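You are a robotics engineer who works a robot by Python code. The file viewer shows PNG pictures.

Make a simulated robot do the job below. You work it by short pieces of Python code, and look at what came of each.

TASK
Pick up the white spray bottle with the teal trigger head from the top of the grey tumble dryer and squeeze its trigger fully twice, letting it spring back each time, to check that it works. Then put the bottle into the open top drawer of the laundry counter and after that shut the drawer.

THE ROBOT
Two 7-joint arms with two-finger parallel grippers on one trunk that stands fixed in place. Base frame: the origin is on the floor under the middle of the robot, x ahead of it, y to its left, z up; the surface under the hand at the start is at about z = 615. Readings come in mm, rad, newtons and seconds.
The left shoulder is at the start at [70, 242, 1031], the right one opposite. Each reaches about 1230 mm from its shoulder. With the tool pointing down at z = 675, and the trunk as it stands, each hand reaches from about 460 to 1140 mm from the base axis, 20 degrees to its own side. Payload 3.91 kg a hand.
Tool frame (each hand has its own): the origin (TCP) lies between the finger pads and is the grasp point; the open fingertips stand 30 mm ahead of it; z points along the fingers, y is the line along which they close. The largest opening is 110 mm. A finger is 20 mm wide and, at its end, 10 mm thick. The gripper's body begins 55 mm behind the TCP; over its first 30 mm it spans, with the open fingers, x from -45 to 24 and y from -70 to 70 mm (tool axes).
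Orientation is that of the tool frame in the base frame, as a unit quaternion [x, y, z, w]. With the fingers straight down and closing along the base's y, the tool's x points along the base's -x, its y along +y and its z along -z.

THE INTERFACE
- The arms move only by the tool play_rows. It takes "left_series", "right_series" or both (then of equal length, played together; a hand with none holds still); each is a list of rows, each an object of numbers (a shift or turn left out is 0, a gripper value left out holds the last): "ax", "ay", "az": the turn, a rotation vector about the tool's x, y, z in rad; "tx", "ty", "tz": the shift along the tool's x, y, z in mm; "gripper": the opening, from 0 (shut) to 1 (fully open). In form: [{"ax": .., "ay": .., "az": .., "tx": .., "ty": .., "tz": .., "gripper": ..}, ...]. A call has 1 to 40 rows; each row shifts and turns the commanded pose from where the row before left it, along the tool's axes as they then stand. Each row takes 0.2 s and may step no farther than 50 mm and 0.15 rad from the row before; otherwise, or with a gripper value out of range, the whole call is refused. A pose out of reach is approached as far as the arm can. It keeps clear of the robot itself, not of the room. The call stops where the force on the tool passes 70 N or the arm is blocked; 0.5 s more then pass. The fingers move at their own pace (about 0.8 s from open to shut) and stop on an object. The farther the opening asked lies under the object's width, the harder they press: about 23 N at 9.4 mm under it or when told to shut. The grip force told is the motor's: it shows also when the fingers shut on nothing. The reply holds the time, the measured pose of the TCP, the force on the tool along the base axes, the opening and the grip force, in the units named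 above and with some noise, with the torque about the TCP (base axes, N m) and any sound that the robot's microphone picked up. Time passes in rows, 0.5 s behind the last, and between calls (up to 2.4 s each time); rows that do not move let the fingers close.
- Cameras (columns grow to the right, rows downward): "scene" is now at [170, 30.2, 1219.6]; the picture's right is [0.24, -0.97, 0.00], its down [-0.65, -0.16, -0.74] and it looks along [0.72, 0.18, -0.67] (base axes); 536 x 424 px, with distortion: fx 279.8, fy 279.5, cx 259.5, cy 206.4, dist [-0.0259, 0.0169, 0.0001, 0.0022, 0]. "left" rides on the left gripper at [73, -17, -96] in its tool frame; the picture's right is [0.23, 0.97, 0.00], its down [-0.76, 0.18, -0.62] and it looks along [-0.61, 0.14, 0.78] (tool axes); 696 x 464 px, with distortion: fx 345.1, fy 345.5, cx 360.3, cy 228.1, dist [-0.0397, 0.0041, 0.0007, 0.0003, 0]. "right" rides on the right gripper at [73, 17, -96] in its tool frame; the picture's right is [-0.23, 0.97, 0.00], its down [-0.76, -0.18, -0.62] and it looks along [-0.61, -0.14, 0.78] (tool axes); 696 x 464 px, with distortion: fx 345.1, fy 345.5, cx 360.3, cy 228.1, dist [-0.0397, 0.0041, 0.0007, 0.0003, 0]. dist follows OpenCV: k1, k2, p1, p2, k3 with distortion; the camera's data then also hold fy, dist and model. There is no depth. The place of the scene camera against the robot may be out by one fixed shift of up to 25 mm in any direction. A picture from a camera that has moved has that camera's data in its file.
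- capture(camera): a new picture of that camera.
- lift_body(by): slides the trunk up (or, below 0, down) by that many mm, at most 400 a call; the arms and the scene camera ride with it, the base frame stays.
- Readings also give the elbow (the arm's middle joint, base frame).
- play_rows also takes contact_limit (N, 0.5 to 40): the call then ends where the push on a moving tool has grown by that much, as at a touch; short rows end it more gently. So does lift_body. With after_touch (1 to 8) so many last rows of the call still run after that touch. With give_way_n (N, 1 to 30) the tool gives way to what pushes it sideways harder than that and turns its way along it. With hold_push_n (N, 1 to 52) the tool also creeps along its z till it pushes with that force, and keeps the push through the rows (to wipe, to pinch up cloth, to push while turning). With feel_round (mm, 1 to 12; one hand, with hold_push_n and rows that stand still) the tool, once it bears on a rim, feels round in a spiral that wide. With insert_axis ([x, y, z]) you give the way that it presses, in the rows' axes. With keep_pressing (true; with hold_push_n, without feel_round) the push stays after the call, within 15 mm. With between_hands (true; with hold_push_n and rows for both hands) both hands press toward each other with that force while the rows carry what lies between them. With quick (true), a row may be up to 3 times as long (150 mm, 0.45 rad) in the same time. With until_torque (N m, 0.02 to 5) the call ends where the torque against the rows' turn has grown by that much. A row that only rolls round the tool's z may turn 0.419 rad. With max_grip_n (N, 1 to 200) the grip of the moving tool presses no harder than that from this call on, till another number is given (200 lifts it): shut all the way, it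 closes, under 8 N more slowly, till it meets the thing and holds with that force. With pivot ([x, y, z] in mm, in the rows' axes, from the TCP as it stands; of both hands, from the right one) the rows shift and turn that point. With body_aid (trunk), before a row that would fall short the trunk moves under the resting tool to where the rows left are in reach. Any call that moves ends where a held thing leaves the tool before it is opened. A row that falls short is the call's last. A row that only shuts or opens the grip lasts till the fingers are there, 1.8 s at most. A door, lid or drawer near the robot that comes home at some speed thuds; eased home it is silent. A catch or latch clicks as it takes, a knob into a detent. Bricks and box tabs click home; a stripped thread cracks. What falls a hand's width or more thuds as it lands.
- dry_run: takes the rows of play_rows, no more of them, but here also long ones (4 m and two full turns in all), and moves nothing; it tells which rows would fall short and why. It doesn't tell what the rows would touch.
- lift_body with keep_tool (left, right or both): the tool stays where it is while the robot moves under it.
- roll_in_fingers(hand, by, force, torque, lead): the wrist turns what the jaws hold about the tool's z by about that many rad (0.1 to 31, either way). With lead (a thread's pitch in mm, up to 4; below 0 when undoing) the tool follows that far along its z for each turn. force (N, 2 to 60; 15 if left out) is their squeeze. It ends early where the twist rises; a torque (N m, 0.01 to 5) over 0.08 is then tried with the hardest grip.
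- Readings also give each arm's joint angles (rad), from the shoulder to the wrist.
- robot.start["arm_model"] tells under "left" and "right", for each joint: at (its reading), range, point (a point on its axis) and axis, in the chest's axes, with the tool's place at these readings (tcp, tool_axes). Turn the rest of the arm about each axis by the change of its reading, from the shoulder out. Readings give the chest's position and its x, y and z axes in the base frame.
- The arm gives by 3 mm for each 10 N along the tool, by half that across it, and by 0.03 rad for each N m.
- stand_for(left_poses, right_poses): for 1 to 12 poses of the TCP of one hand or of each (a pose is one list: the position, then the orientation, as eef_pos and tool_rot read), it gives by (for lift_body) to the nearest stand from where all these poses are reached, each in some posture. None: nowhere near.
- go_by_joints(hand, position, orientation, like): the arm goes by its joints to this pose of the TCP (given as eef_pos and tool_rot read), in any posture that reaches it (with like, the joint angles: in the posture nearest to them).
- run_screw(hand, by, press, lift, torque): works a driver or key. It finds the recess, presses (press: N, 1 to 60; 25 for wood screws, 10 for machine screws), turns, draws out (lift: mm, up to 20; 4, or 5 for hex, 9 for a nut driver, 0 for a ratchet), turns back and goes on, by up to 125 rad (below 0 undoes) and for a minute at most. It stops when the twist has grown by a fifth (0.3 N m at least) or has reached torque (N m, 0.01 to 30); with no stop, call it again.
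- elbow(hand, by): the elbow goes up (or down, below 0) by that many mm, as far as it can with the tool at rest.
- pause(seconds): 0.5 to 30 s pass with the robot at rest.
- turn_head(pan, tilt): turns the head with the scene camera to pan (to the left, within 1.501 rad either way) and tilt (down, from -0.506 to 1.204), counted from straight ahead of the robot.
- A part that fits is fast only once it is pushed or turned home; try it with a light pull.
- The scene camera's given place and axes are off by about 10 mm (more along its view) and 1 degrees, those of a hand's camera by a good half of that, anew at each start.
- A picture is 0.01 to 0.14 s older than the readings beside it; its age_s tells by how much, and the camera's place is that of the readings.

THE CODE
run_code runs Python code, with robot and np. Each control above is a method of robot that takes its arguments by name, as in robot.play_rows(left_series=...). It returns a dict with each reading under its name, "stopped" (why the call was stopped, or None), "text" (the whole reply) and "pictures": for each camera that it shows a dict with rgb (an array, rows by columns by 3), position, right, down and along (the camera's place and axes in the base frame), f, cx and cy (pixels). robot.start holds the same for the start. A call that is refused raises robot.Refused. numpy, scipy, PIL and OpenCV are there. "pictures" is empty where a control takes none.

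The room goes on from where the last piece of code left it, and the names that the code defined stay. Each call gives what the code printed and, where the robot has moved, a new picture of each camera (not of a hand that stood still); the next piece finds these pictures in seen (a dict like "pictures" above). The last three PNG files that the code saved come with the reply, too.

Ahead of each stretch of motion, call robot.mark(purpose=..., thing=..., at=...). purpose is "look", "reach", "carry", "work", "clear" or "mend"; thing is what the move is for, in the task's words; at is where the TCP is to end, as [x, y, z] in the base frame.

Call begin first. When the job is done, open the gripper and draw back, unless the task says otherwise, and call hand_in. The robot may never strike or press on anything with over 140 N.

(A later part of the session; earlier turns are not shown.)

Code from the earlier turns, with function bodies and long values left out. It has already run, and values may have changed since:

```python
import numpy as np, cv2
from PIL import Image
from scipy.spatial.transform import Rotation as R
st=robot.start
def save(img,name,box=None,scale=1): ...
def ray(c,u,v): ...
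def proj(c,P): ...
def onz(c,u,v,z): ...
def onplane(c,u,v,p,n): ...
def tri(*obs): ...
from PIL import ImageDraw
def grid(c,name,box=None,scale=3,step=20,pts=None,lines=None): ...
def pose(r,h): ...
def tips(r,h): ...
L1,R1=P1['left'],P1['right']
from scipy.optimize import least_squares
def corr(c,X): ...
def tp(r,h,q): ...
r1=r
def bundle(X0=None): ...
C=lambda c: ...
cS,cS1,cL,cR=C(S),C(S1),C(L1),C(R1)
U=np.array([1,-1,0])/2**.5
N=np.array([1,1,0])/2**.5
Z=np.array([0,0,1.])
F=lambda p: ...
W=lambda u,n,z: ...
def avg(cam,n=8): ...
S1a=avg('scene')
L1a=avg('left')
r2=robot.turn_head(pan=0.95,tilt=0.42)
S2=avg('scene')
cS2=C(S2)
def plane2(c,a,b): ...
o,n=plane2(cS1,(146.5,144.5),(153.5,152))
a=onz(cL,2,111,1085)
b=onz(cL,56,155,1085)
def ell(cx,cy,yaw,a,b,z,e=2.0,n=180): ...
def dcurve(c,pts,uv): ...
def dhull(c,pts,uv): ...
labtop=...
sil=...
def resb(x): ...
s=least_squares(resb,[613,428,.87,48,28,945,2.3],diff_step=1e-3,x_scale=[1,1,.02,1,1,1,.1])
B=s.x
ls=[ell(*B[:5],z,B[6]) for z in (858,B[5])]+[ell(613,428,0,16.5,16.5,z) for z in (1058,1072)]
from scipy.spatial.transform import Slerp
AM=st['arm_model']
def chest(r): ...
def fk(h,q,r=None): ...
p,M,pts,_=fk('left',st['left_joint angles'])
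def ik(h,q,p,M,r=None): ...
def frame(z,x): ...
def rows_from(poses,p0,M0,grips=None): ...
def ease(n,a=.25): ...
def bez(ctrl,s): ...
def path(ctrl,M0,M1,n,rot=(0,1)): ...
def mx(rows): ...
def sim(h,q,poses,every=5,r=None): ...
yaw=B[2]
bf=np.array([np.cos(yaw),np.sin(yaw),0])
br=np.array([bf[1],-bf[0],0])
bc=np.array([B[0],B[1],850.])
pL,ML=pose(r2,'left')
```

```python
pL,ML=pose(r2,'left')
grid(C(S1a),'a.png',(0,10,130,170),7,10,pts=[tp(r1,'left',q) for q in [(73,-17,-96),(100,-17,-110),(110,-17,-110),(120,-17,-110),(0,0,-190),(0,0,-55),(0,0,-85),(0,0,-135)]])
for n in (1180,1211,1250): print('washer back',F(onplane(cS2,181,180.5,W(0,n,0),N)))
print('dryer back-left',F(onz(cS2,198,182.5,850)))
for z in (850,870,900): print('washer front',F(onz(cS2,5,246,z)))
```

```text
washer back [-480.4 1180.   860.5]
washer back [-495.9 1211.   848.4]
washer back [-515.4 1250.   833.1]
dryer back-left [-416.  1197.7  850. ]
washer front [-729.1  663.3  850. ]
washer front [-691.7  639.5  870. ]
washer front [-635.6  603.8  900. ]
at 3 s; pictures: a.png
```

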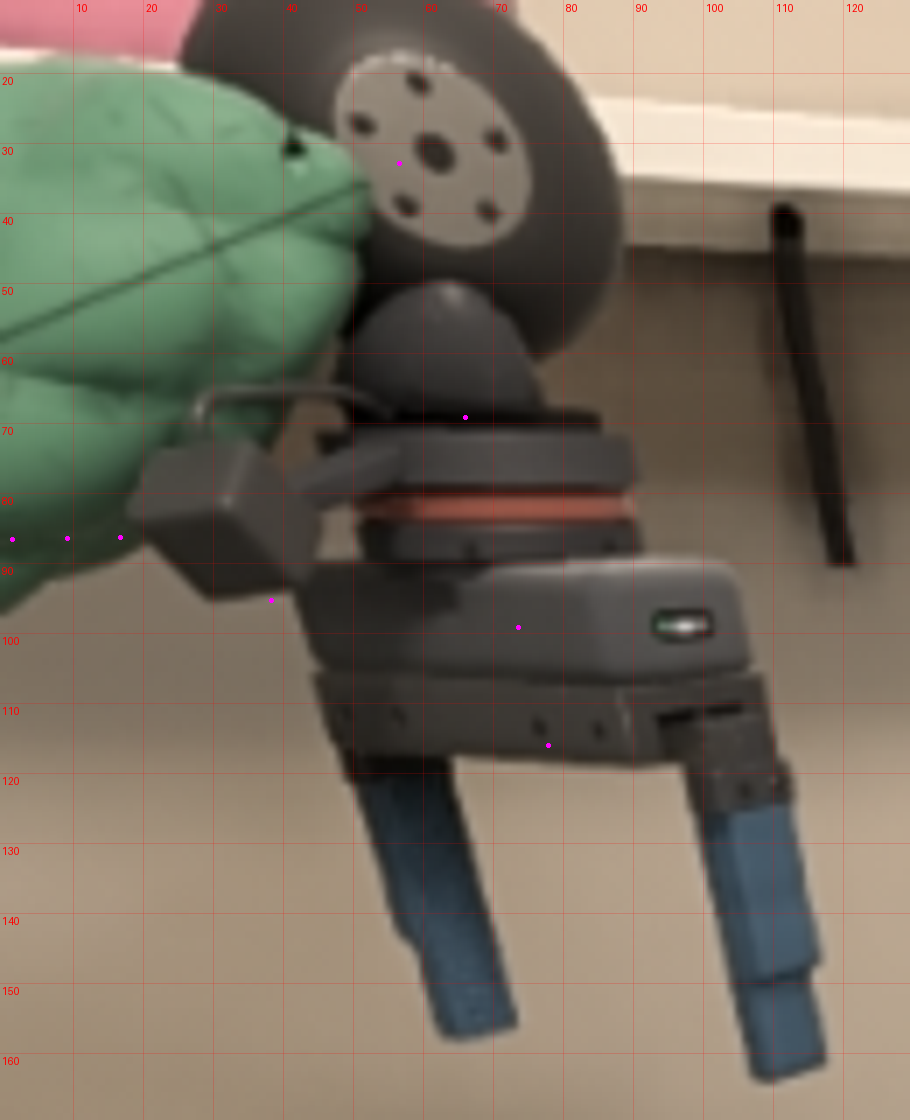

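```python
t=np.radians(18)
Mg=frame(br*np.cos(t)-Z*np.sin(t),-Z);pg=bc+83*Z-12*Mg[:,2]
pre=pg-100*Mg[:,2]
robot.mark(purpose='reach',thing='white spray bottle',at=pre.round().tolist())
r=robot.turn_head(pan=0.42,tilt=0.55)
pL,ML=pose(r,'left')
A=path([pL,pL-35*br-50*Z-30*bf,pre-50*Mg[:,2],pre],ML,Mg,16)
rows=rows_from(A,pL,ML);print(mx(rows))
r3=robot.play_rows(left_series=rows);print(r3['text'])
cmd={'left':A[-1],'right':pose(r,'right')}
print(pre,R.from_matrix(Mg).as_quat())
L3=avg('left',5);S3=avg('scene',5)
ls=[ell(*B[:5],z,B[6]) for z in (858,B[5])]+[ell(613,428,0,16.5,16.5,z) for z in (1058,1072)]
grid(C(L3),'a.png',None,2,0,lines=ls)
```

```text
(np.float64(19.3), np.float64(0.118))
time_s: 8.2
left_eef_pos: [530.7, 496.5, 968.8]
left_tool_rot: [0.279, 0.76, -0.204, 0.551]
left_ft_force: [0.4, 1.1, 0.3]
left_wrist_torque: [0.01, -0.03, 0.01]
left_finger_gap: 109.9
left_grasp_force: 0.0
left_joint angles: [2.093, 1.977, -1.946, 2.316, 2.066, -0.621, -0.592]
left_elbow: [-80.6, 751.2, 930.1]
right_eef_pos: [629.1, -118.3, 1220.4]
right_tool_rot: [0.0, 1.0, -0.001, -0.002]
right_ft_force: [-0.3, -0.6, 0.2]
right_wrist_torque: [-0.03, -0.01, 0.01]
right_finger_gap: 110.4
right_grasp_force: 0.1
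right_joint angles: [1.894, 0.661, -1.208, 1.861, -1.131, 2.011, -1.796]
right_elbow: [491.4, -548.0, 1183.4]
left joints allow a turn about the tool's z of: [2.618, -4.189]
trunk travel left (down, up): [-476.0, 464.0]
chest position: [5.4, 2.5, 1030.9]
chest axes: [[1.0, 0.0, -0.0058], [0.0, 1.0, -0.0026], [0.0058, 0.0026, 1.0]]
head pan, tilt: [0.421, 0.55]
[531.636 497.181 967.61 ] [ 0.28   0.759 -0.203  0.551]
at 8 s; pictures: scene, left, a.png
```

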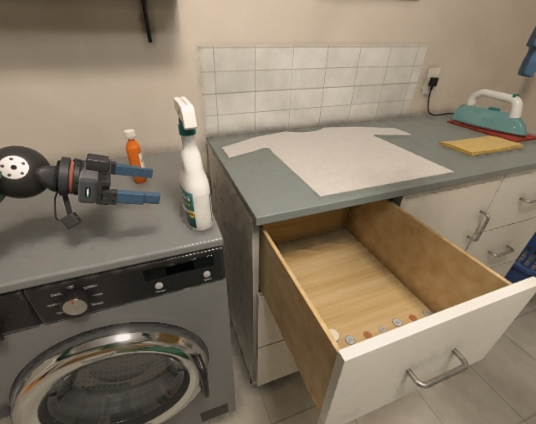

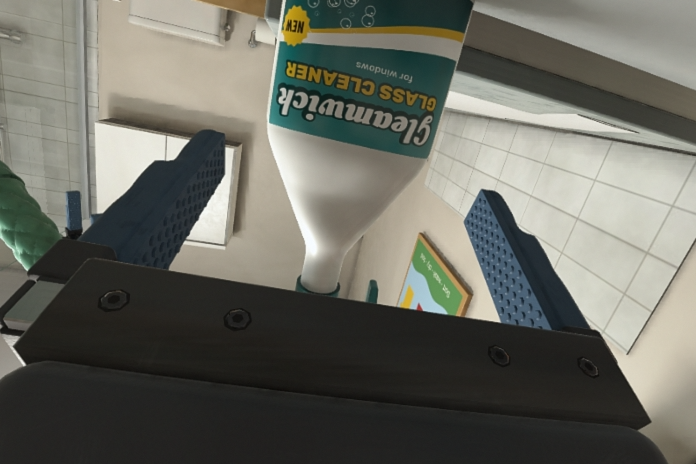

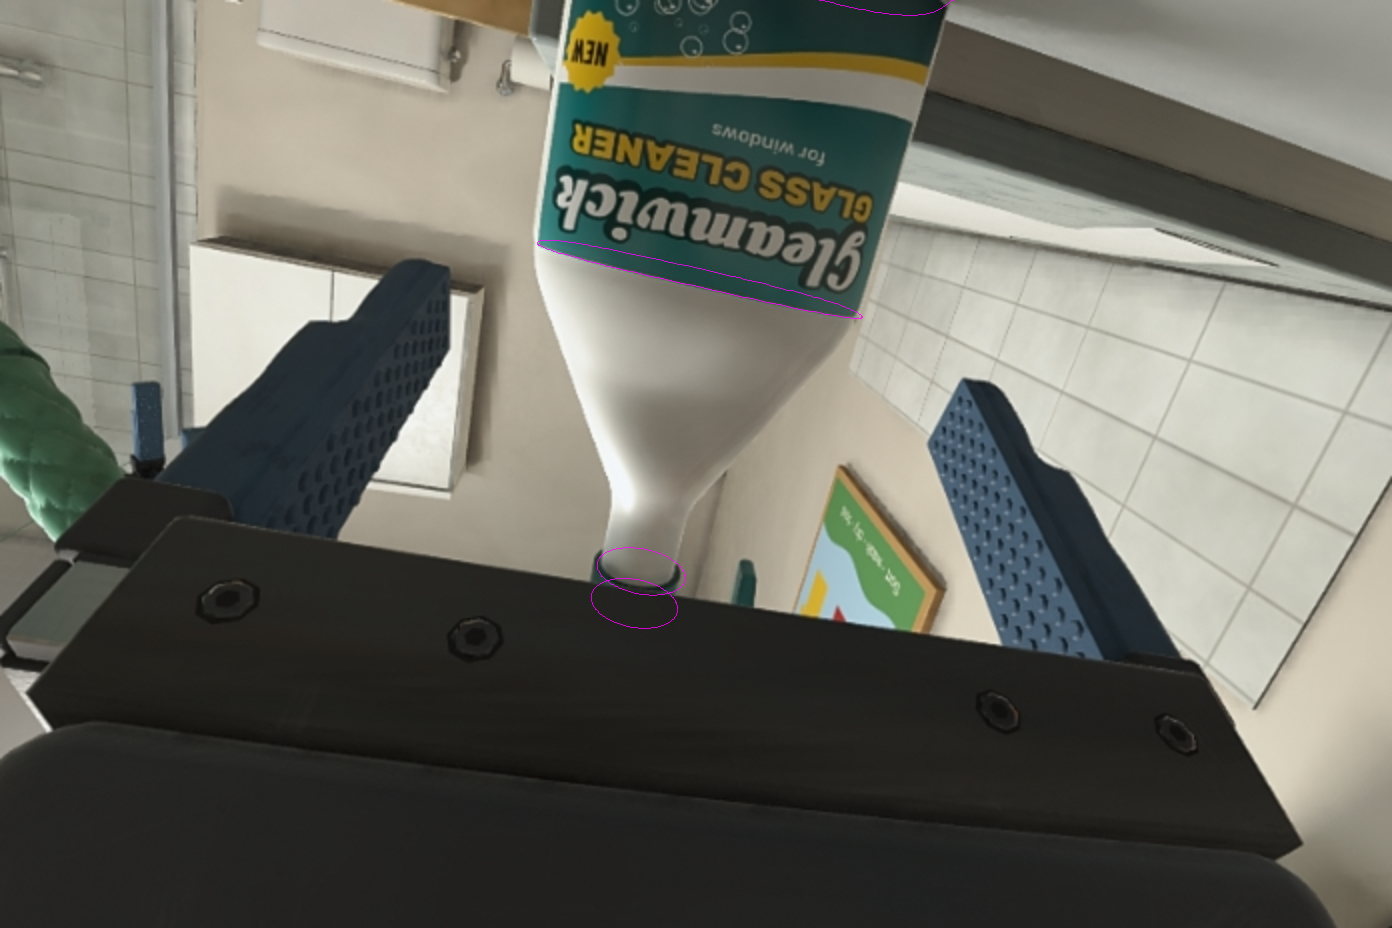

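```python
cL3=C(L3)
# rectified view on the bottle's mid plane
def rect(c,name,o,ex,ey,xr,yr,s=5,step=10,gain=1.0):
    xs=np.arange(xr[0],xr[1],1/s);ys=np.arange(yr[1],yr[0],-1/s)
    G=o+xs[None,:,None]*ex+ys[:,None,None]*ey
    uv=proj(c,G.reshape(-1,3)).reshape(len(ys),len(xs),2).astype(np.float32)
    img=cv2.remap(c['rgb'],uv[...,0],uv[...,1],cv2.INTER_CUBIC)
    img=(255*(img/255.)**(1/gain)).astype(np.uint8)
    im=Image.fromarray(img);d=ImageDraw.Draw(im,'RGBA')
    for x in range(int(np.ceil(xr[0]/step)*step),int(xr[1]),step):
        d.line([((x-xr[0])*s,0),((x-xr[0])*s,im.height)],fill=(255,0,0,60));d.text(((x-xr[0])*s+2,2),str(x),fill=(255,0,0,255))
    for y in range(int(np.ceil(yr[0]/step)*step),int(yr[1]),step):
        d.line([(0,(yr[1]-y)*s),(im.width,(yr[1]-y)*s)],fill=(255,0,0,60));d.text((2,(yr[1]-y)*s+2),str(y),fill=(255,0,0,255))
    im.save(name)
rect(cL3,'a.png',bc,bf,Z,(-80,80),(0,270),4.5,gain=1.3)
rect(C(L1a),'b.png',bc-6*br,bf,Z,(-60,80),(160,290),7,gain=1.3)
grid(cL3,'c.png',(250,0,490,200),5.5,10)
```

```text
at 8 s; pictures: a.png, b.png, c.png
```

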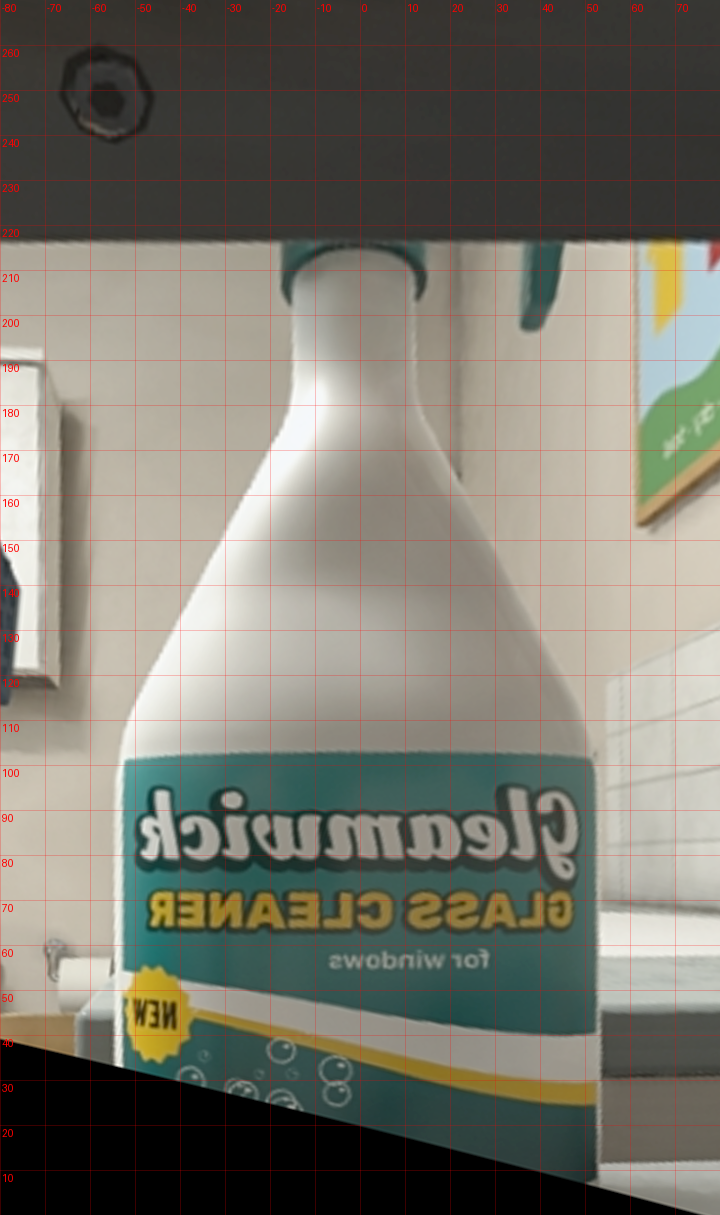

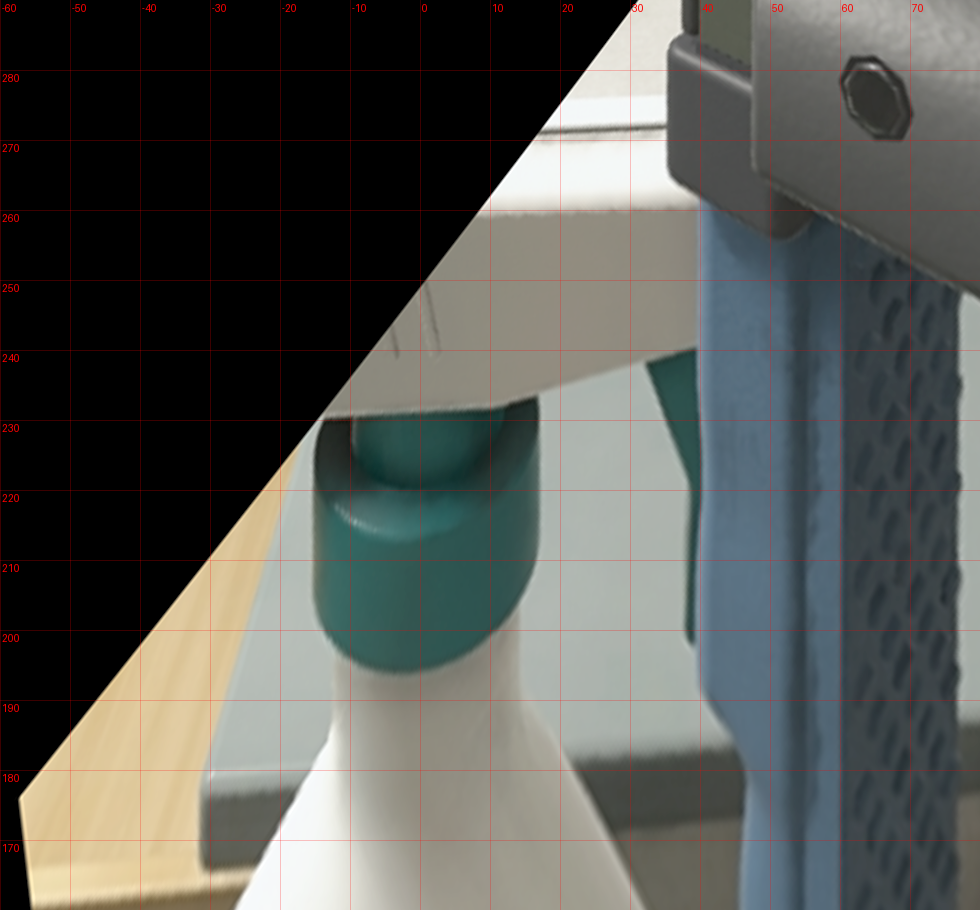

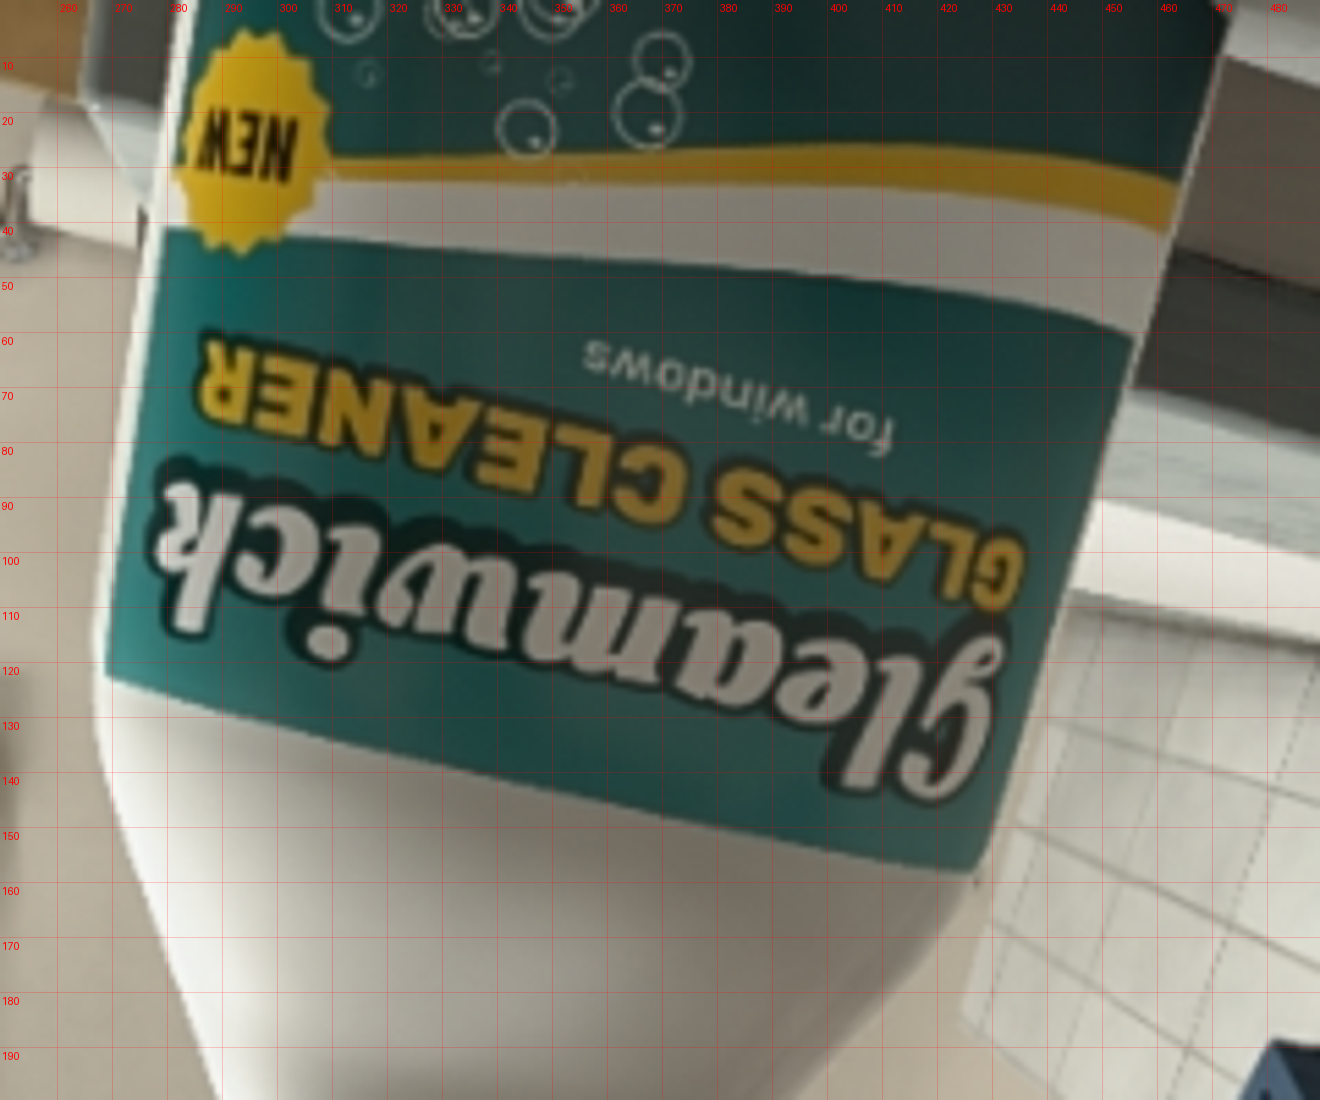

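```python
labtop+=[(cL3,(269,122.5)),(cL3,(300,131.5)),(cL3,(350,143.3)),(cL3,(400,154.3)),(cL3,(426,158.2))]
sil+=[(cL3,(268,100)),(cL3,(273,60)),(cL3,(279.7,15)),(cL3,(470.7,10)),(cL3,(458.2,60)),(cL3,(443,115))]*3
s=least_squares(resb,B,diff_step=1e-3,x_scale=[1,1,.02,1,1,1,.1]);print(s.x,np.degrees(s.x[2]),np.round(s.fun,1))
B=s.x;print((np.array([B[0],B[1],850])-bc)@bf,(np.array([B[0],B[1],850])-bc)@br)
bc=np.array([B[0],B[1],850.])
pg=bc+83*Z-12*Mg[:,2]
p1=pg-36*Mg[:,2]
robot.mark(purpose='reach',thing='white spray bottle',at=pg.round().tolist())
A=path([cmd['left'][0],p1],Mg,Mg,6)
r4=robot.play_rows(left_series=rows_from(A,*cmd['left']));cmd['left']=A[-1]
def show(r,h):
    p,M=pose(r,h);print(h,'pos',p,'err',(p-cmd[h][0]).round(1),'roterr',R.from_matrix(cmd[h][1].T@M).as_rotvec().round(3),'F',r[h+'_ft_force'],'T',r[h+'_wrist_torque'],'gap',r[h+'_finger_gap'],'grip',r[h+'_grasp_force'],'elbow',F(np.array(r[h+'_elbow'])),'stopped',r['stopped'])
    for l in r['text'].split('\n'):
        if 'sound' in l or 'heard' in l: print(l)
show(r4,'left')
L4=avg('left',5);cL4=C(L4)
rect(cL4,'a.png',bc,bf,Z,(-80,80),(30,160),7,gain=1.3)
grid(cL4,'b.png',None,2,0,lines=[ell(*B[:5],z,B[6]) for z in (920,B[5])]+tips(r4,'left'))
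```

```text
[611.378 427.211   0.883  52.646  28.713 949.711   2.71 ] 50.596778736875386 [-0.7  0.5  0.1  0.8 -0.1 -0.6 -0.5  0.4  0.2 -0.1  0.2  0.  -0.1 -0.2  0.2 -0.9 -0.8 -0.7  0.3 -0.  -0.9 -0.3 -0.1 -0.1  0.3 -0.4 -0.1  1.6 -0.2
 -0.9  0.3 -0.4 -0.1  1.6 -0.2 -0.9  0.3 -0.4 -0.1  1.6 -0.2 -0.9  0.1  1.   1.2  1.4]
-1.4055333081860444 -0.4396394322616072
left pos [574.6 456.2 950.6] err [-2.1 -0.7  2.8] roterr [-0.002 -0.002 -0.003] F [-0.8, 0.3, 0.4] T [-0.03, -0.01, 0.01] gap 109.9 grip 0.0 elbow [-563.1  528.5  966.4] stopped None
at 10 s; pictures: scene, left, a.png, b.png
```

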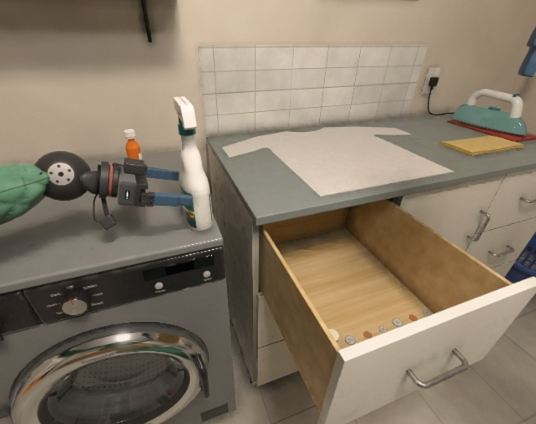

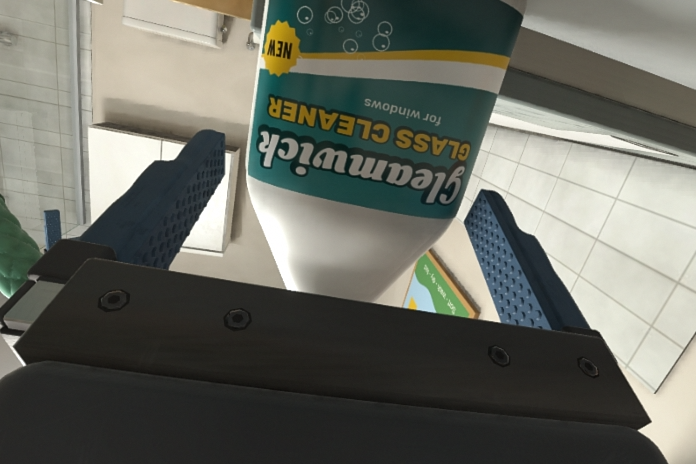

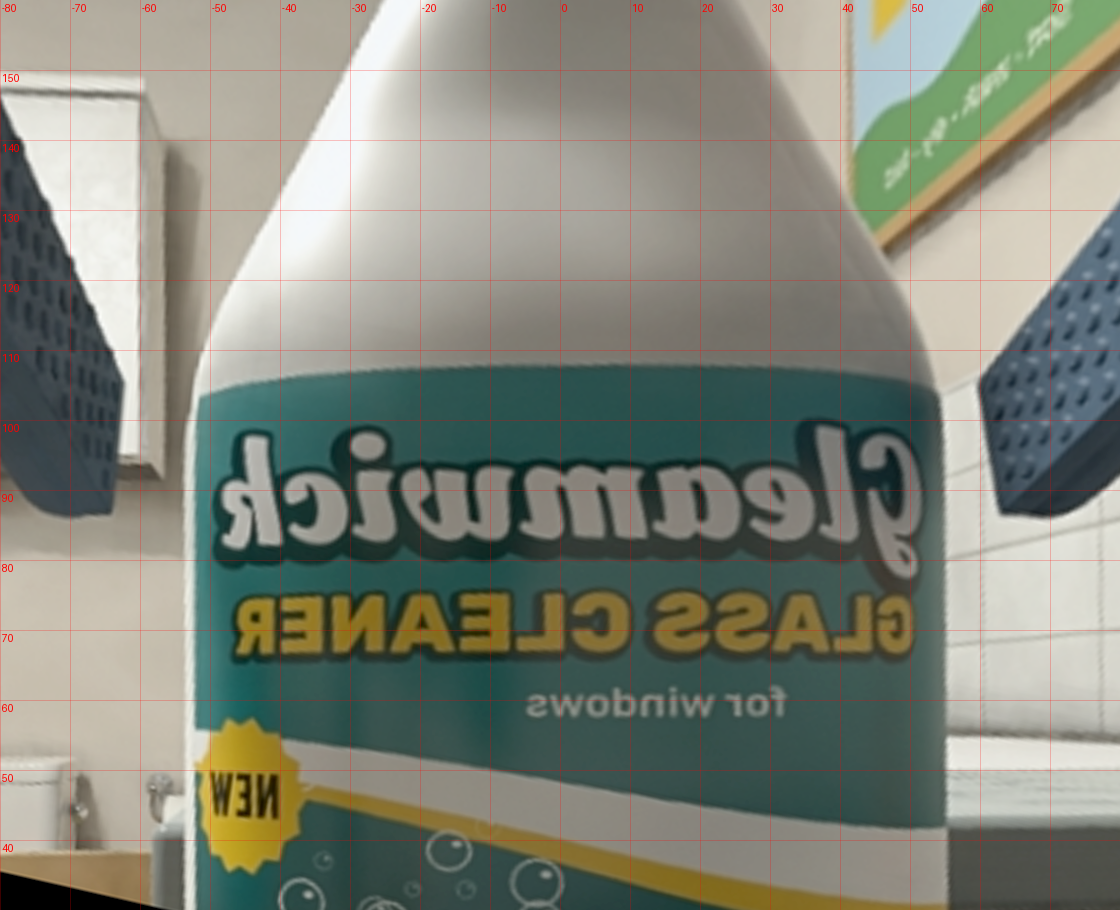

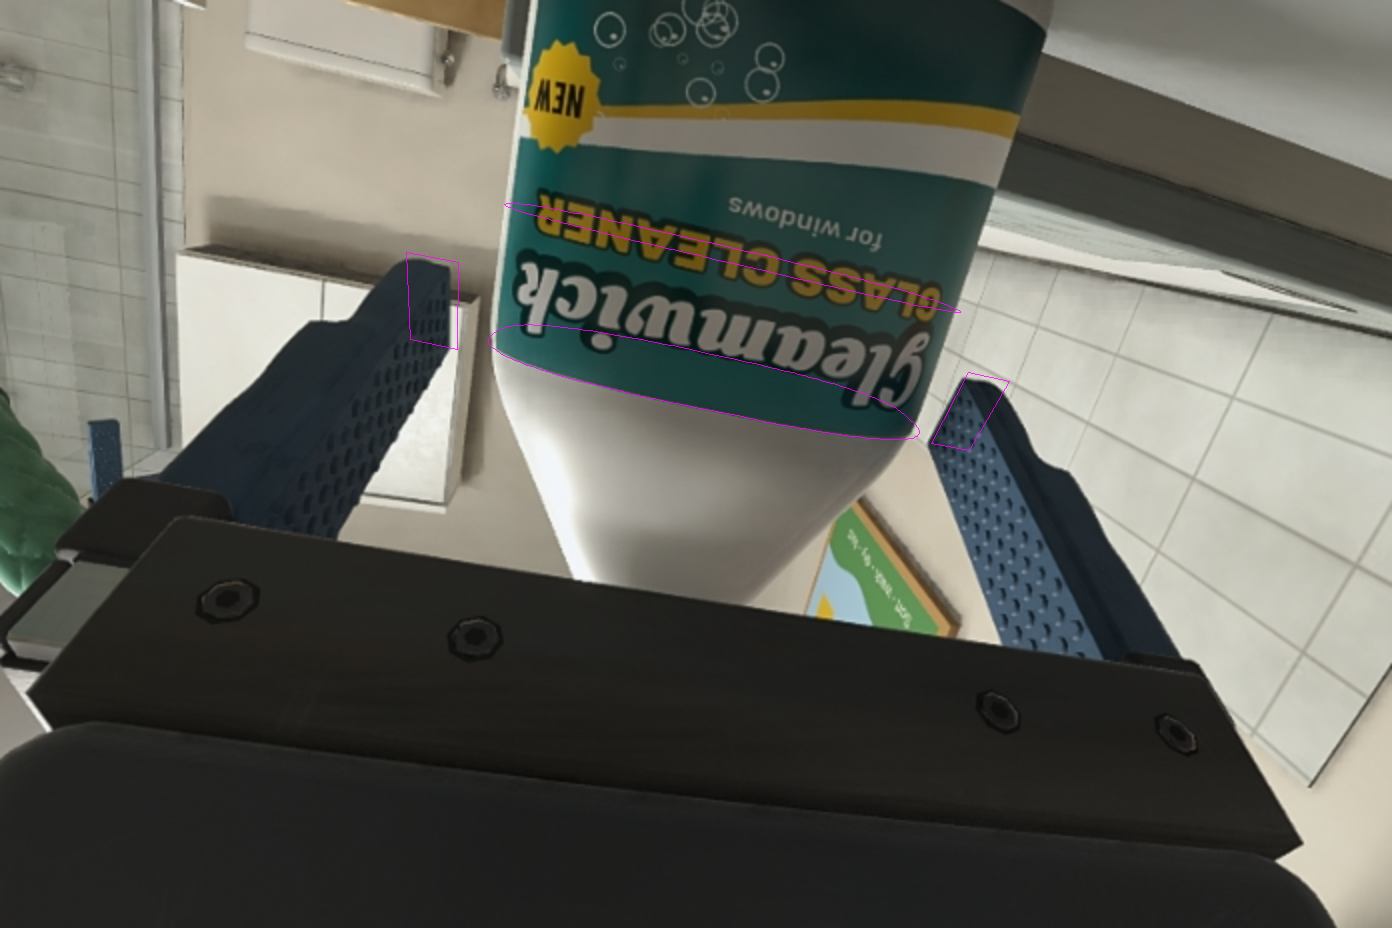

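```python
c=robot.capture(camera='left');print(c['text'])
# camera-in-tool from the start
def cam_in_tool(c,r,h):
    p,M=pose(r,h);Mc=np.stack([c['right'],c['down'],c['along']],1);return M.T@(c['position']-p),M.T@Mc
print(cam_in_tool(L1a,r1,'left'),cam_in_tool(L3,r3,'left'),cam_in_tool(L4,r4,'left'),cam_in_tool(R1,r1,'right'))
for i in range(4):
    c=robot.capture(camera='left')['pictures']['left'];print(c['position'],c['along'])
print(L4['position'],L4['along'],r4['pictures']['left']['position'])
```

```text
taken
(array([ 72.8  , -16.689, -94.667]), array([[ 0.228, -0.763, -0.606],
       [ 0.974,  0.178,  0.142],
       [-0.   , -0.622,  0.783]])) (array([ 73.294, -16.152, -96.251]), array([[ 0.227, -0.762, -0.606],
       [ 0.974,  0.178,  0.142],
       [-0.001, -0.622,  0.783]])) (array([ 72.385, -17.665, -96.167]), array([[ 0.226, -0.763, -0.605],
       [ 0.974,  0.177,  0.14 ],
       [ 0.   , -0.621,  0.784]])) (array([ 73.074,  17.713, -93.344]), array([[-0.228, -0.76 , -0.608],
       [ 0.974, -0.178, -0.143],
       [ 0.   , -0.625,  0.781]]))
[476.4 516.3 911.3] [ 0.801 -0.496  0.335]
[476.4 516.3 911.3] [ 0.801 -0.496  0.335]
[476.4 516.3 911.3] [ 0.801 -0.496  0.335]
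[476.4 516.3 911.3] [ 0.801 -0.496  0.335]
Traceback (most recent call last):
  File "code17", line 9, in <module>
    print(L4['position'],L4['along'],r4['pictures']['left']['position'])
                                     ~~~~~~~~~~~~~~^^^^^^^^
KeyError: 'left'
at 10 s; pictures: none, as the robot has not moved
```

```python
def go(h,poses,grips=None,**kw):
    rows=rows_from(poses,*cmd[h],grips)
    r=robot.play_rows(**{h+'_series':rows},**kw)
    cmd[h]=poses[-1] if not r['stopped'] else pose(r,h)
    show(r,h);return r
p0=cmd['left'][0];zt=Mg[:,2]
A=[(p0+2*bf+2*zt-1*Z,Mg),(p0+2.8*bf+6*zt-2*Z,Mg),(p0+2.8*bf+11*zt-2.5*Z,Mg),(p0+2.8*bf+15*zt-2.5*Z,Mg)]
r5=go('left',A)
L5=avg('left',1);rect(C(L5),'a.png',bc,bf,Z,(-80,80),(30,160),7,gain=1.3)
```

```text
left pos [588.  448.5 942.7] err [-1.3 -1.2  2. ] roterr [-0.001 -0.002 -0.002] F [0.8, 0.1, -0.2] T [0.02, 0.01, -0.02] gap 109.9 grip 0.1 elbow [-555.2  543.3  978. ] stopped None
at 11 s; pictures: scene, left, a.png
```

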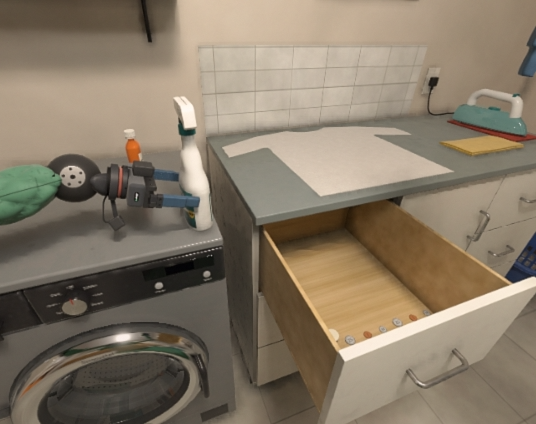

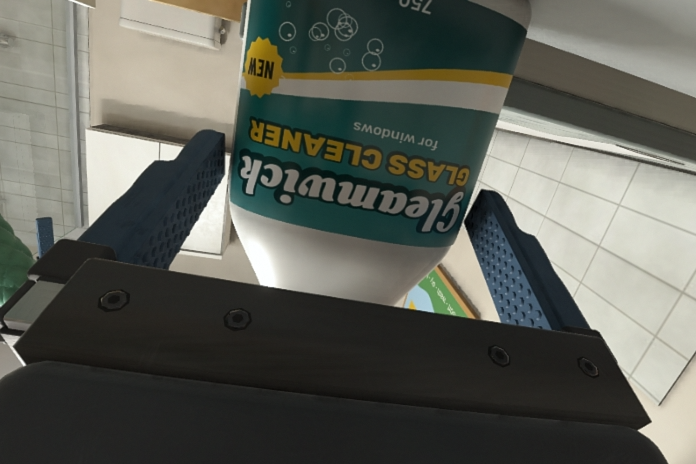

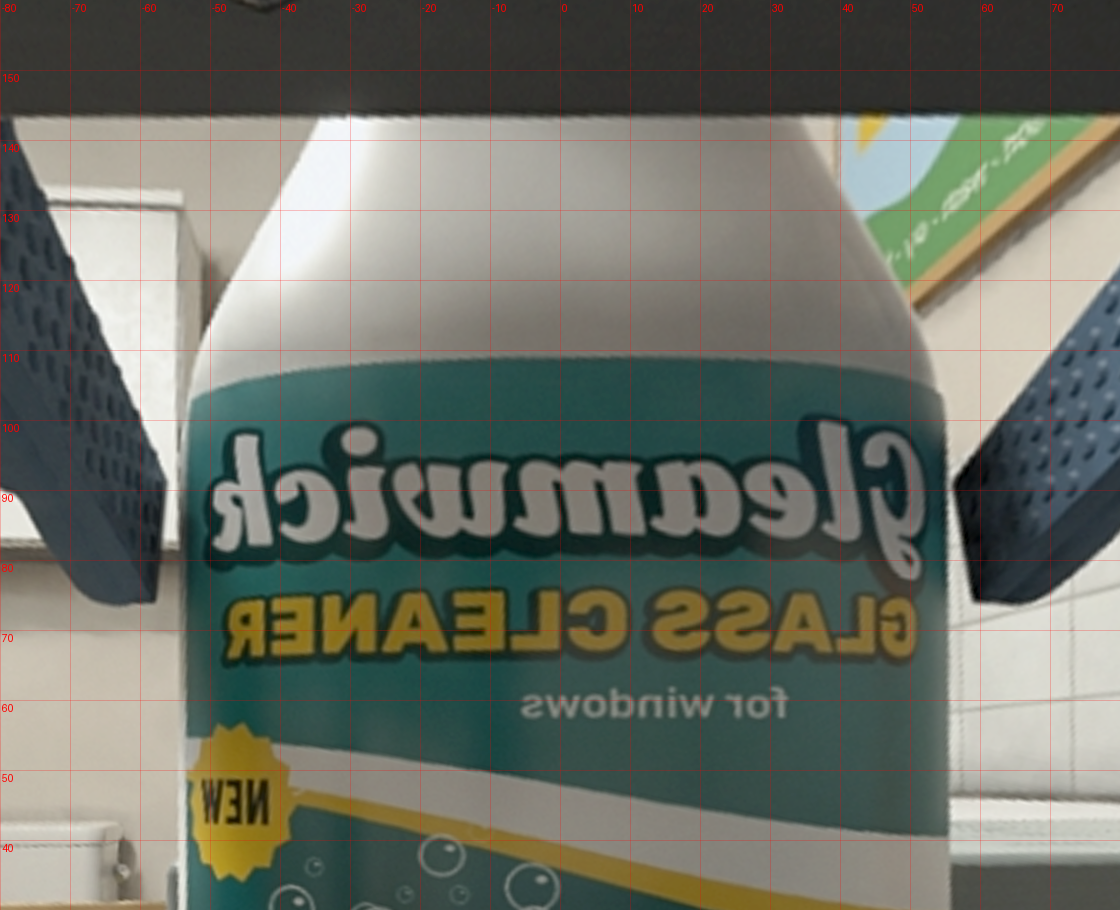

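```python
p0=cmd['left'][0]
A=[(p0+0.2*bf+d*zt,Mg) for d in (4,9,14,18,21,21)]
r6=go('left',A,[None]*5+[0.0])
```

```text
left pos [603.6 436.3 935.4] err [-1.  -0.6  1.2] roterr [ 0.001  0.008 -0.004] F [-1.4, -0.8, 0.2] T [-0.06, 0.02, 0.0] gap 103.0 grip 23.5 elbow [-539.   563.6  984.3] stopped None
at 13 s; pictures: scene, left
```

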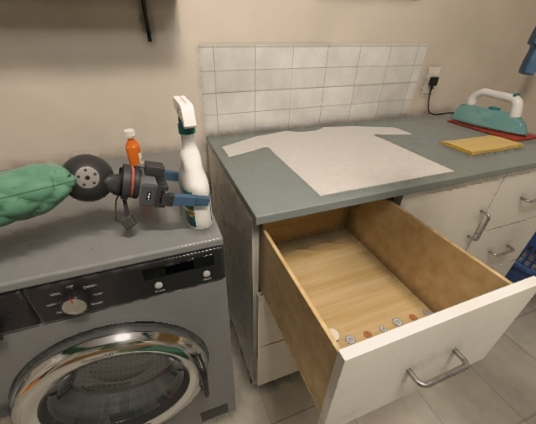

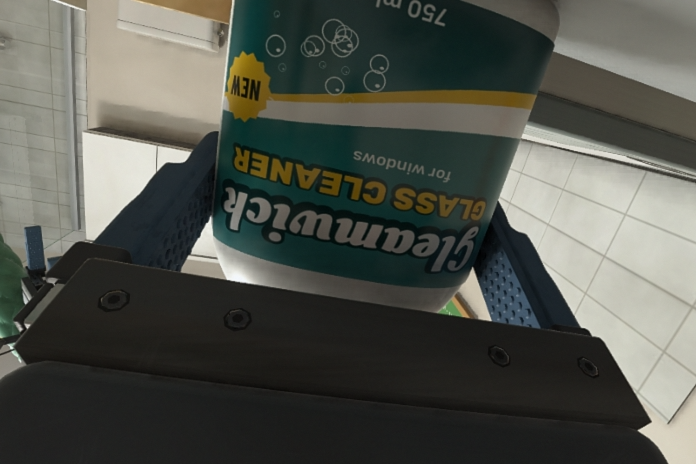

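```python
L6=avg('left',1)
yawb=B[2];Mb=np.stack([[np.cos(yawb),np.sin(yawb),0],[-np.sin(yawb),np.cos(yawb),0],Z],1)
pL,ML=pose(r6,'left')
bt_p=ML.T@(bc-pL);bt_M=ML.T@Mb;print(bt_p,bt_M)
def bottle(p,M): return p+M@bt_p,M@bt_M
ph=cmd['left'][0]+70*Z-25*N+10*U
bo,bM=bottle(ph,Mg);print(F(bo))
pR,MR=pose(r6,'right');cmd['right']=(pR,MR)
for sgn in (1,-1):
    Ms=frame(bM[:,1],sgn*Z);ps=bo+bM@np.array([14,0,200])-12*Ms[:,2];pre=ps-75*Ms[:,2]
    A=path([pR,pR+250*N,pre-100*Ms[:,2],pre],MR,Ms,26)
    print('---',sgn,mx(rows_from(A,pR,MR)));q=sim('right',r6['right_joint angles'],A+[(ps,Ms)],5)
    print(robot.dry_run(right_series=rows_from(A+[(ps,Ms)],pR,MR))['text'])
```

```text
[77.263 -1.514 38.267] [[ 0.002  0.317 -0.948]
 [ 1.    -0.019 -0.004]
 [-0.02  -0.948 -0.317]]
[141.2 711.  918.9]
--- 1 (np.float64(33.7), np.float64(0.086))
4 tcp [ 522.8  431.7 1217.7] q [ 1.87  0.53 -1.24  1.67 -1.07  2.   -1.76] err 0.0 elb [ 719.1   29.7 1181.6] wr [ 550.1  444.4 1405.2]
9 tcp [ 467.8  577.4 1192.7] q [ 1.78  0.27 -1.26  1.31 -0.86  1.94 -1.63] err 0.0 elb [ 664.3  165.  1153.2] wr [ 561.2  611.6 1354.5]
14 tcp [ 373.7  678.8 1155.1] q [ 1.67  0.07 -1.23  1.1  -0.65  1.78 -1.45] err 0.0 elb [ 604.4  256.2 1094.4] wr [ 523.1  719.7 1265.1]
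19 tcp [ 272.6  728.2 1125.4] q [ 1.52 -0.03 -1.18  1.12 -0.49  1.51 -1.29] err 0.0 elb [ 566.7  295.7 1014.3] wr [ 455.2  759.1 1167.3]
24 tcp [ 226.   732.6 1119.7] q [ 1.42 -0.05 -1.14  1.2  -0.42  1.31 -1.21] err 0.0 elb [557.8 298.3 965.2] wr [ 415.   751.6 1122.4]
26 tcp [ 150.2  725.1 1119. ] q [ 1.41 -0.09 -1.17  1.28 -0.44  1.19 -1.19] err 0.0 elb [537.4 313.  959.9] wr [ 339.2  743.7 1120.6]
every row is in reach
--- -1 (np.float64(33.7), np.float64(0.136))
4 tcp [ 522.8  431.7 1217.7] q [ 1.82  0.58 -1.16  1.76 -1.22  1.87 -2.01] err 0.0 elb [ 731.     7.5 1161.1] wr [ 541.1  401.7 1404.3]
9 tcp [ 467.8  577.4 1192.7] q [ 1.62  0.41 -1.02  1.64 -1.3   1.5  -2.49] err 0.0 elb [ 711.5  105.1 1075. ] wr [ 548.5  494.9 1343.5]
14 tcp [ 373.7  678.8 1155.1] q [ 1.3   0.09 -0.72  1.52 -1.37  1.41 -3.01] err 0.026 elb [612.3 234.  909.4] wr [ 520.9  596.4 1242.4]
19 tcp [ 272.6  728.2 1125.4] q [ 1.02 -0.41 -0.27  1.33 -1.55  1.74 -3.01] err 0.639 elb [371.5 346.9 802.3] wr [ 471.   697.5 1145.6]
24 tcp [ 226.   732.6 1119.7] q [ 0.98 -0.41 -0.19  1.25 -1.43  1.84 -3.01] err 1.038 elb [366.7 338.7 783.3] wr [ 516.7  714.6 1077.9]
26 tcp [ 150.2  725.1 1119. ] q [ 0.92 -0.41 -0.33  1.32 -1.41  1.73 -3.01] err 1.053 elb [351.5 329.7 759.2] wr [ 446.9  714.4 1065.1]
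right hand would fall short: row 15, 16, 17, 18, 19, 20, 21, 22, 23, 24, 25, 26, 27 (row 15: joint 7 at its end (1 is at the shoulder); short by 4.0 mm and 0.017 rad; another posture of the arm reaches the last pose; with body_aid the robot looks for a place from which the rows are in reach)
at 13 s; pictures: scene
```

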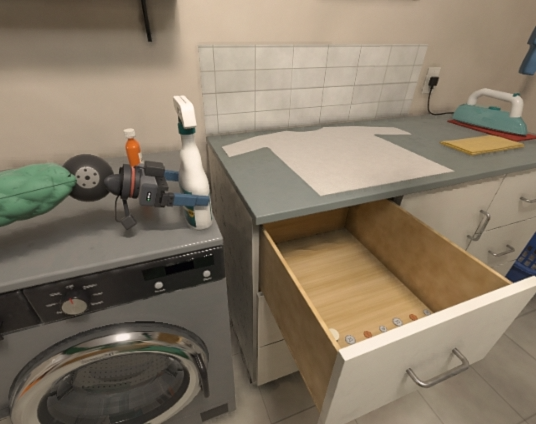

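```python
ph=cmd['left'][0]+110*Z-60*N+10*U
bo,bM=bottle(ph,Mg);print(F(bo))
Ms=frame(bM[:,1],bM[:,2]);ps=bo+bM@np.array([14,0,200])-12*Ms[:,2];pre=ps-70*Ms[:,2]+8*Z
n=26
AR=path([pR,pR+220*N,pre-110*Ms[:,2]+20*Z,pre],MR,Ms,n)
p0=cmd['left'][0]
AL=path([p0,p0+70*Z,ph],Mg,Mg,14);AL+= [AL[-1]]*(n-14)
q=sim('right',r6['right_joint angles'],AR+[(ps,Ms)],6)
q=sim('left',r6['left_joint angles'],AL,7)
print(robot.dry_run(right_series=rows_from(AR,*cmd['right']),left_series=rows_from(AL,*cmd['left']))['text'])
```

```text
[141.2 676.  958.9]
5 tcp [ 517.2  449.2 1218.6] q [ 1.86  0.5  -1.24  1.61 -1.02  2.   -1.74] err 0.0 elb [ 713.9   47.3 1179.9] wr [ 556.5  466.5 1403.6]
11 tcp [ 434.2  597.1 1205. ] q [ 1.77  0.22 -1.24  1.25 -0.74  1.89 -1.52] err 0.0 elb [ 650.1  188.7 1146.1] wr [ 552.2  635.8 1348.7]
17 tcp [ 311.9  681.  1184.3] q [ 1.63  0.05 -1.19  1.17 -0.5   1.61 -1.29] err 0.0 elb [ 598.4  265.  1074.1] wr [ 484.4  717.7 1254.6]
23 tcp [ 225.1  697.4 1168.6] q [ 1.48  0.01 -1.14  1.3  -0.38  1.27 -1.17] err 0.001 elb [582.1 281.4 995.6] wr [ 414.   717.5 1174.8]
26 tcp [ 150.2  690.1 1159. ] q [ 1.46 -0.04 -1.17  1.38 -0.39  1.13 -1.15] err 0.0 elb [562.4 297.  983.9] wr [ 339.2  708.7 1160.6]
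6 tcp [121.1 721.5 996.7] q [ 2.04  1.74 -1.93  2.31  1.86 -0.46 -0.29] err 0.001 elb [-535.8  568.6  990.9] wr [ -59.2  707.3 1055.3]
13 tcp [ 128.6  676.5 1044.2] q [ 2.07  1.73 -1.84  2.39  1.74 -0.52 -0.06] err 0.0 elb [-532.3  573.3  995.7] wr [ -51.6  662.4 1102.9]
20 tcp [ 128.6  676.5 1044.2] q [ 2.07  1.73 -1.84  2.39  1.74 -0.52 -0.06] err 0.0 elb [-532.3  573.3  995.7] wr [ -51.6  662.4 1102.9]
25 tcp [ 128.6  676.5 1044.2] q [ 2.07  1.73 -1.84  2.39  1.74 -0.52 -0.06] err 0.0 elb [-532.3  573.3  995.7] wr [ -51.6  662.4 1102.9]
every row is in reach
at 13 s; pictures: scene
```

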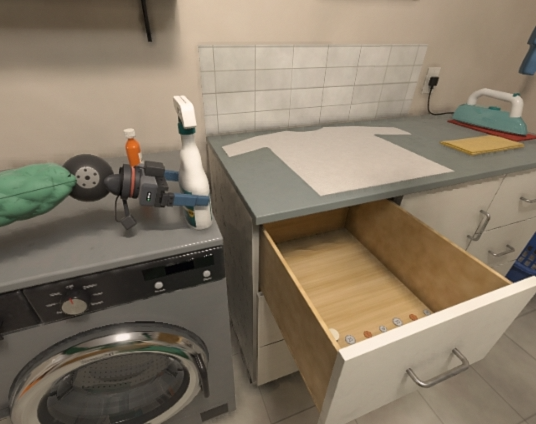

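```python
robot.mark(purpose='carry',thing='white spray bottle',at=ph.round().tolist())
AL=path([p0,p0+70*Z,ph],Mg,Mg,10)
r7=go('left',AL)
L7=avg('left',1)
Image.fromarray(((L6['rgb'].astype(int)+L7['rgb'])//2).astype(np.uint8)).save('a.png')
```

```text
left pos [ 567.2  386.3 1045.1] err [-2.1 -1.1  0.9] roterr [-0.001  0.002 -0.   ] F [-0.1, 0.6, -8.3] T [0.08, 0.06, 0.01] gap 103.0 grip 22.9 elbow [-535.   567.9  997.5] stopped None
at 16 s; pictures: scene, left, a.png
```

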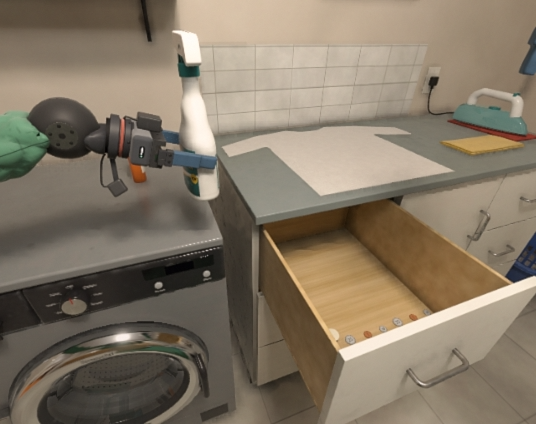

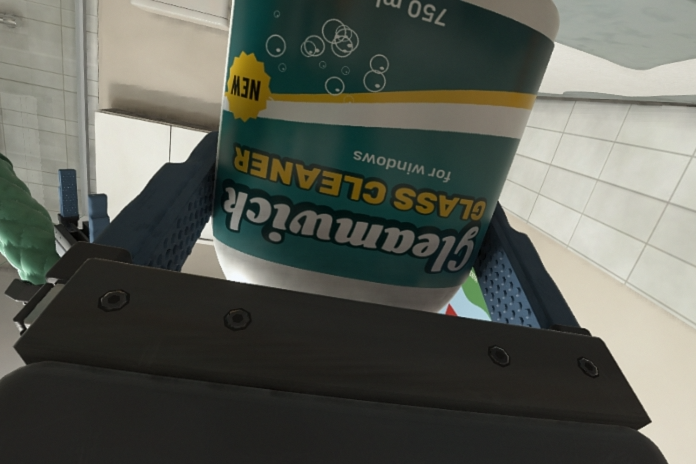

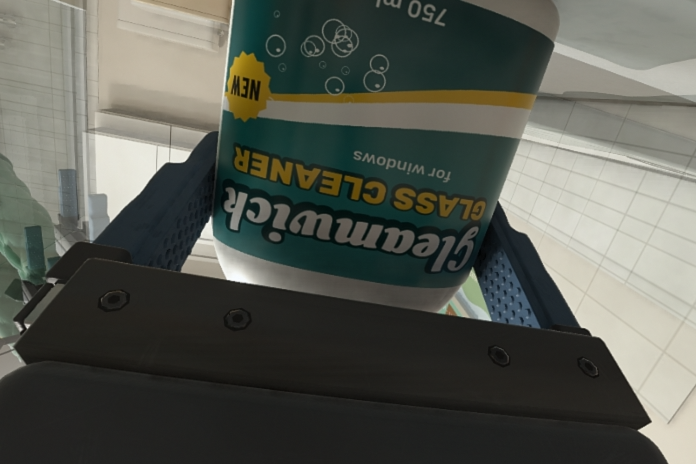

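```python
bo,bM=bottle(*pose(r7,'left'))
Ms=frame(bM[:,1],bM[:,2]);ps=bo+bM@np.array([14,0,200])-12*Ms[:,2];pre=ps-62*Ms[:,2]+8*Z
pR,MR=pose(r7,'right');cmd['right']=(pR,MR)
n=22
AR=path([pR,pR+220*N,pre-110*Ms[:,2]+20*Z,pre],MR,Ms,n);print(mx(rows_from(AR,pR,MR)))
robot.mark(purpose='reach',thing='trigger of the spray bottle',at=ps.round().tolist())
r8=go('right',AR,[None]*10+[0.76]+[None]*(n-11))
R8=avg('right',1);S8=avg('scene',1)
bo,bM=bottle(*pose(r8,'left'))
rect(C(R8),'a.png',bo,bM[:,0],bM[:,2],(-70,90),(130,280),7,gain=1.3)
```

```text
(np.float64(35.6), np.float64(0.101))
right pos [ 640.7  339.8 1168.3] err [ 0.4 -1.5  0. ] roterr [ 0.006 -0.005 -0.003] F [-0.4, 0.0, 0.0] T [-0.02, 0.01, -0.01] gap 84.2 grip 0.0 elbow [ 604.2  261.7 1062.6] stopped None
at 21 s; pictures: scene, right, a.png
```

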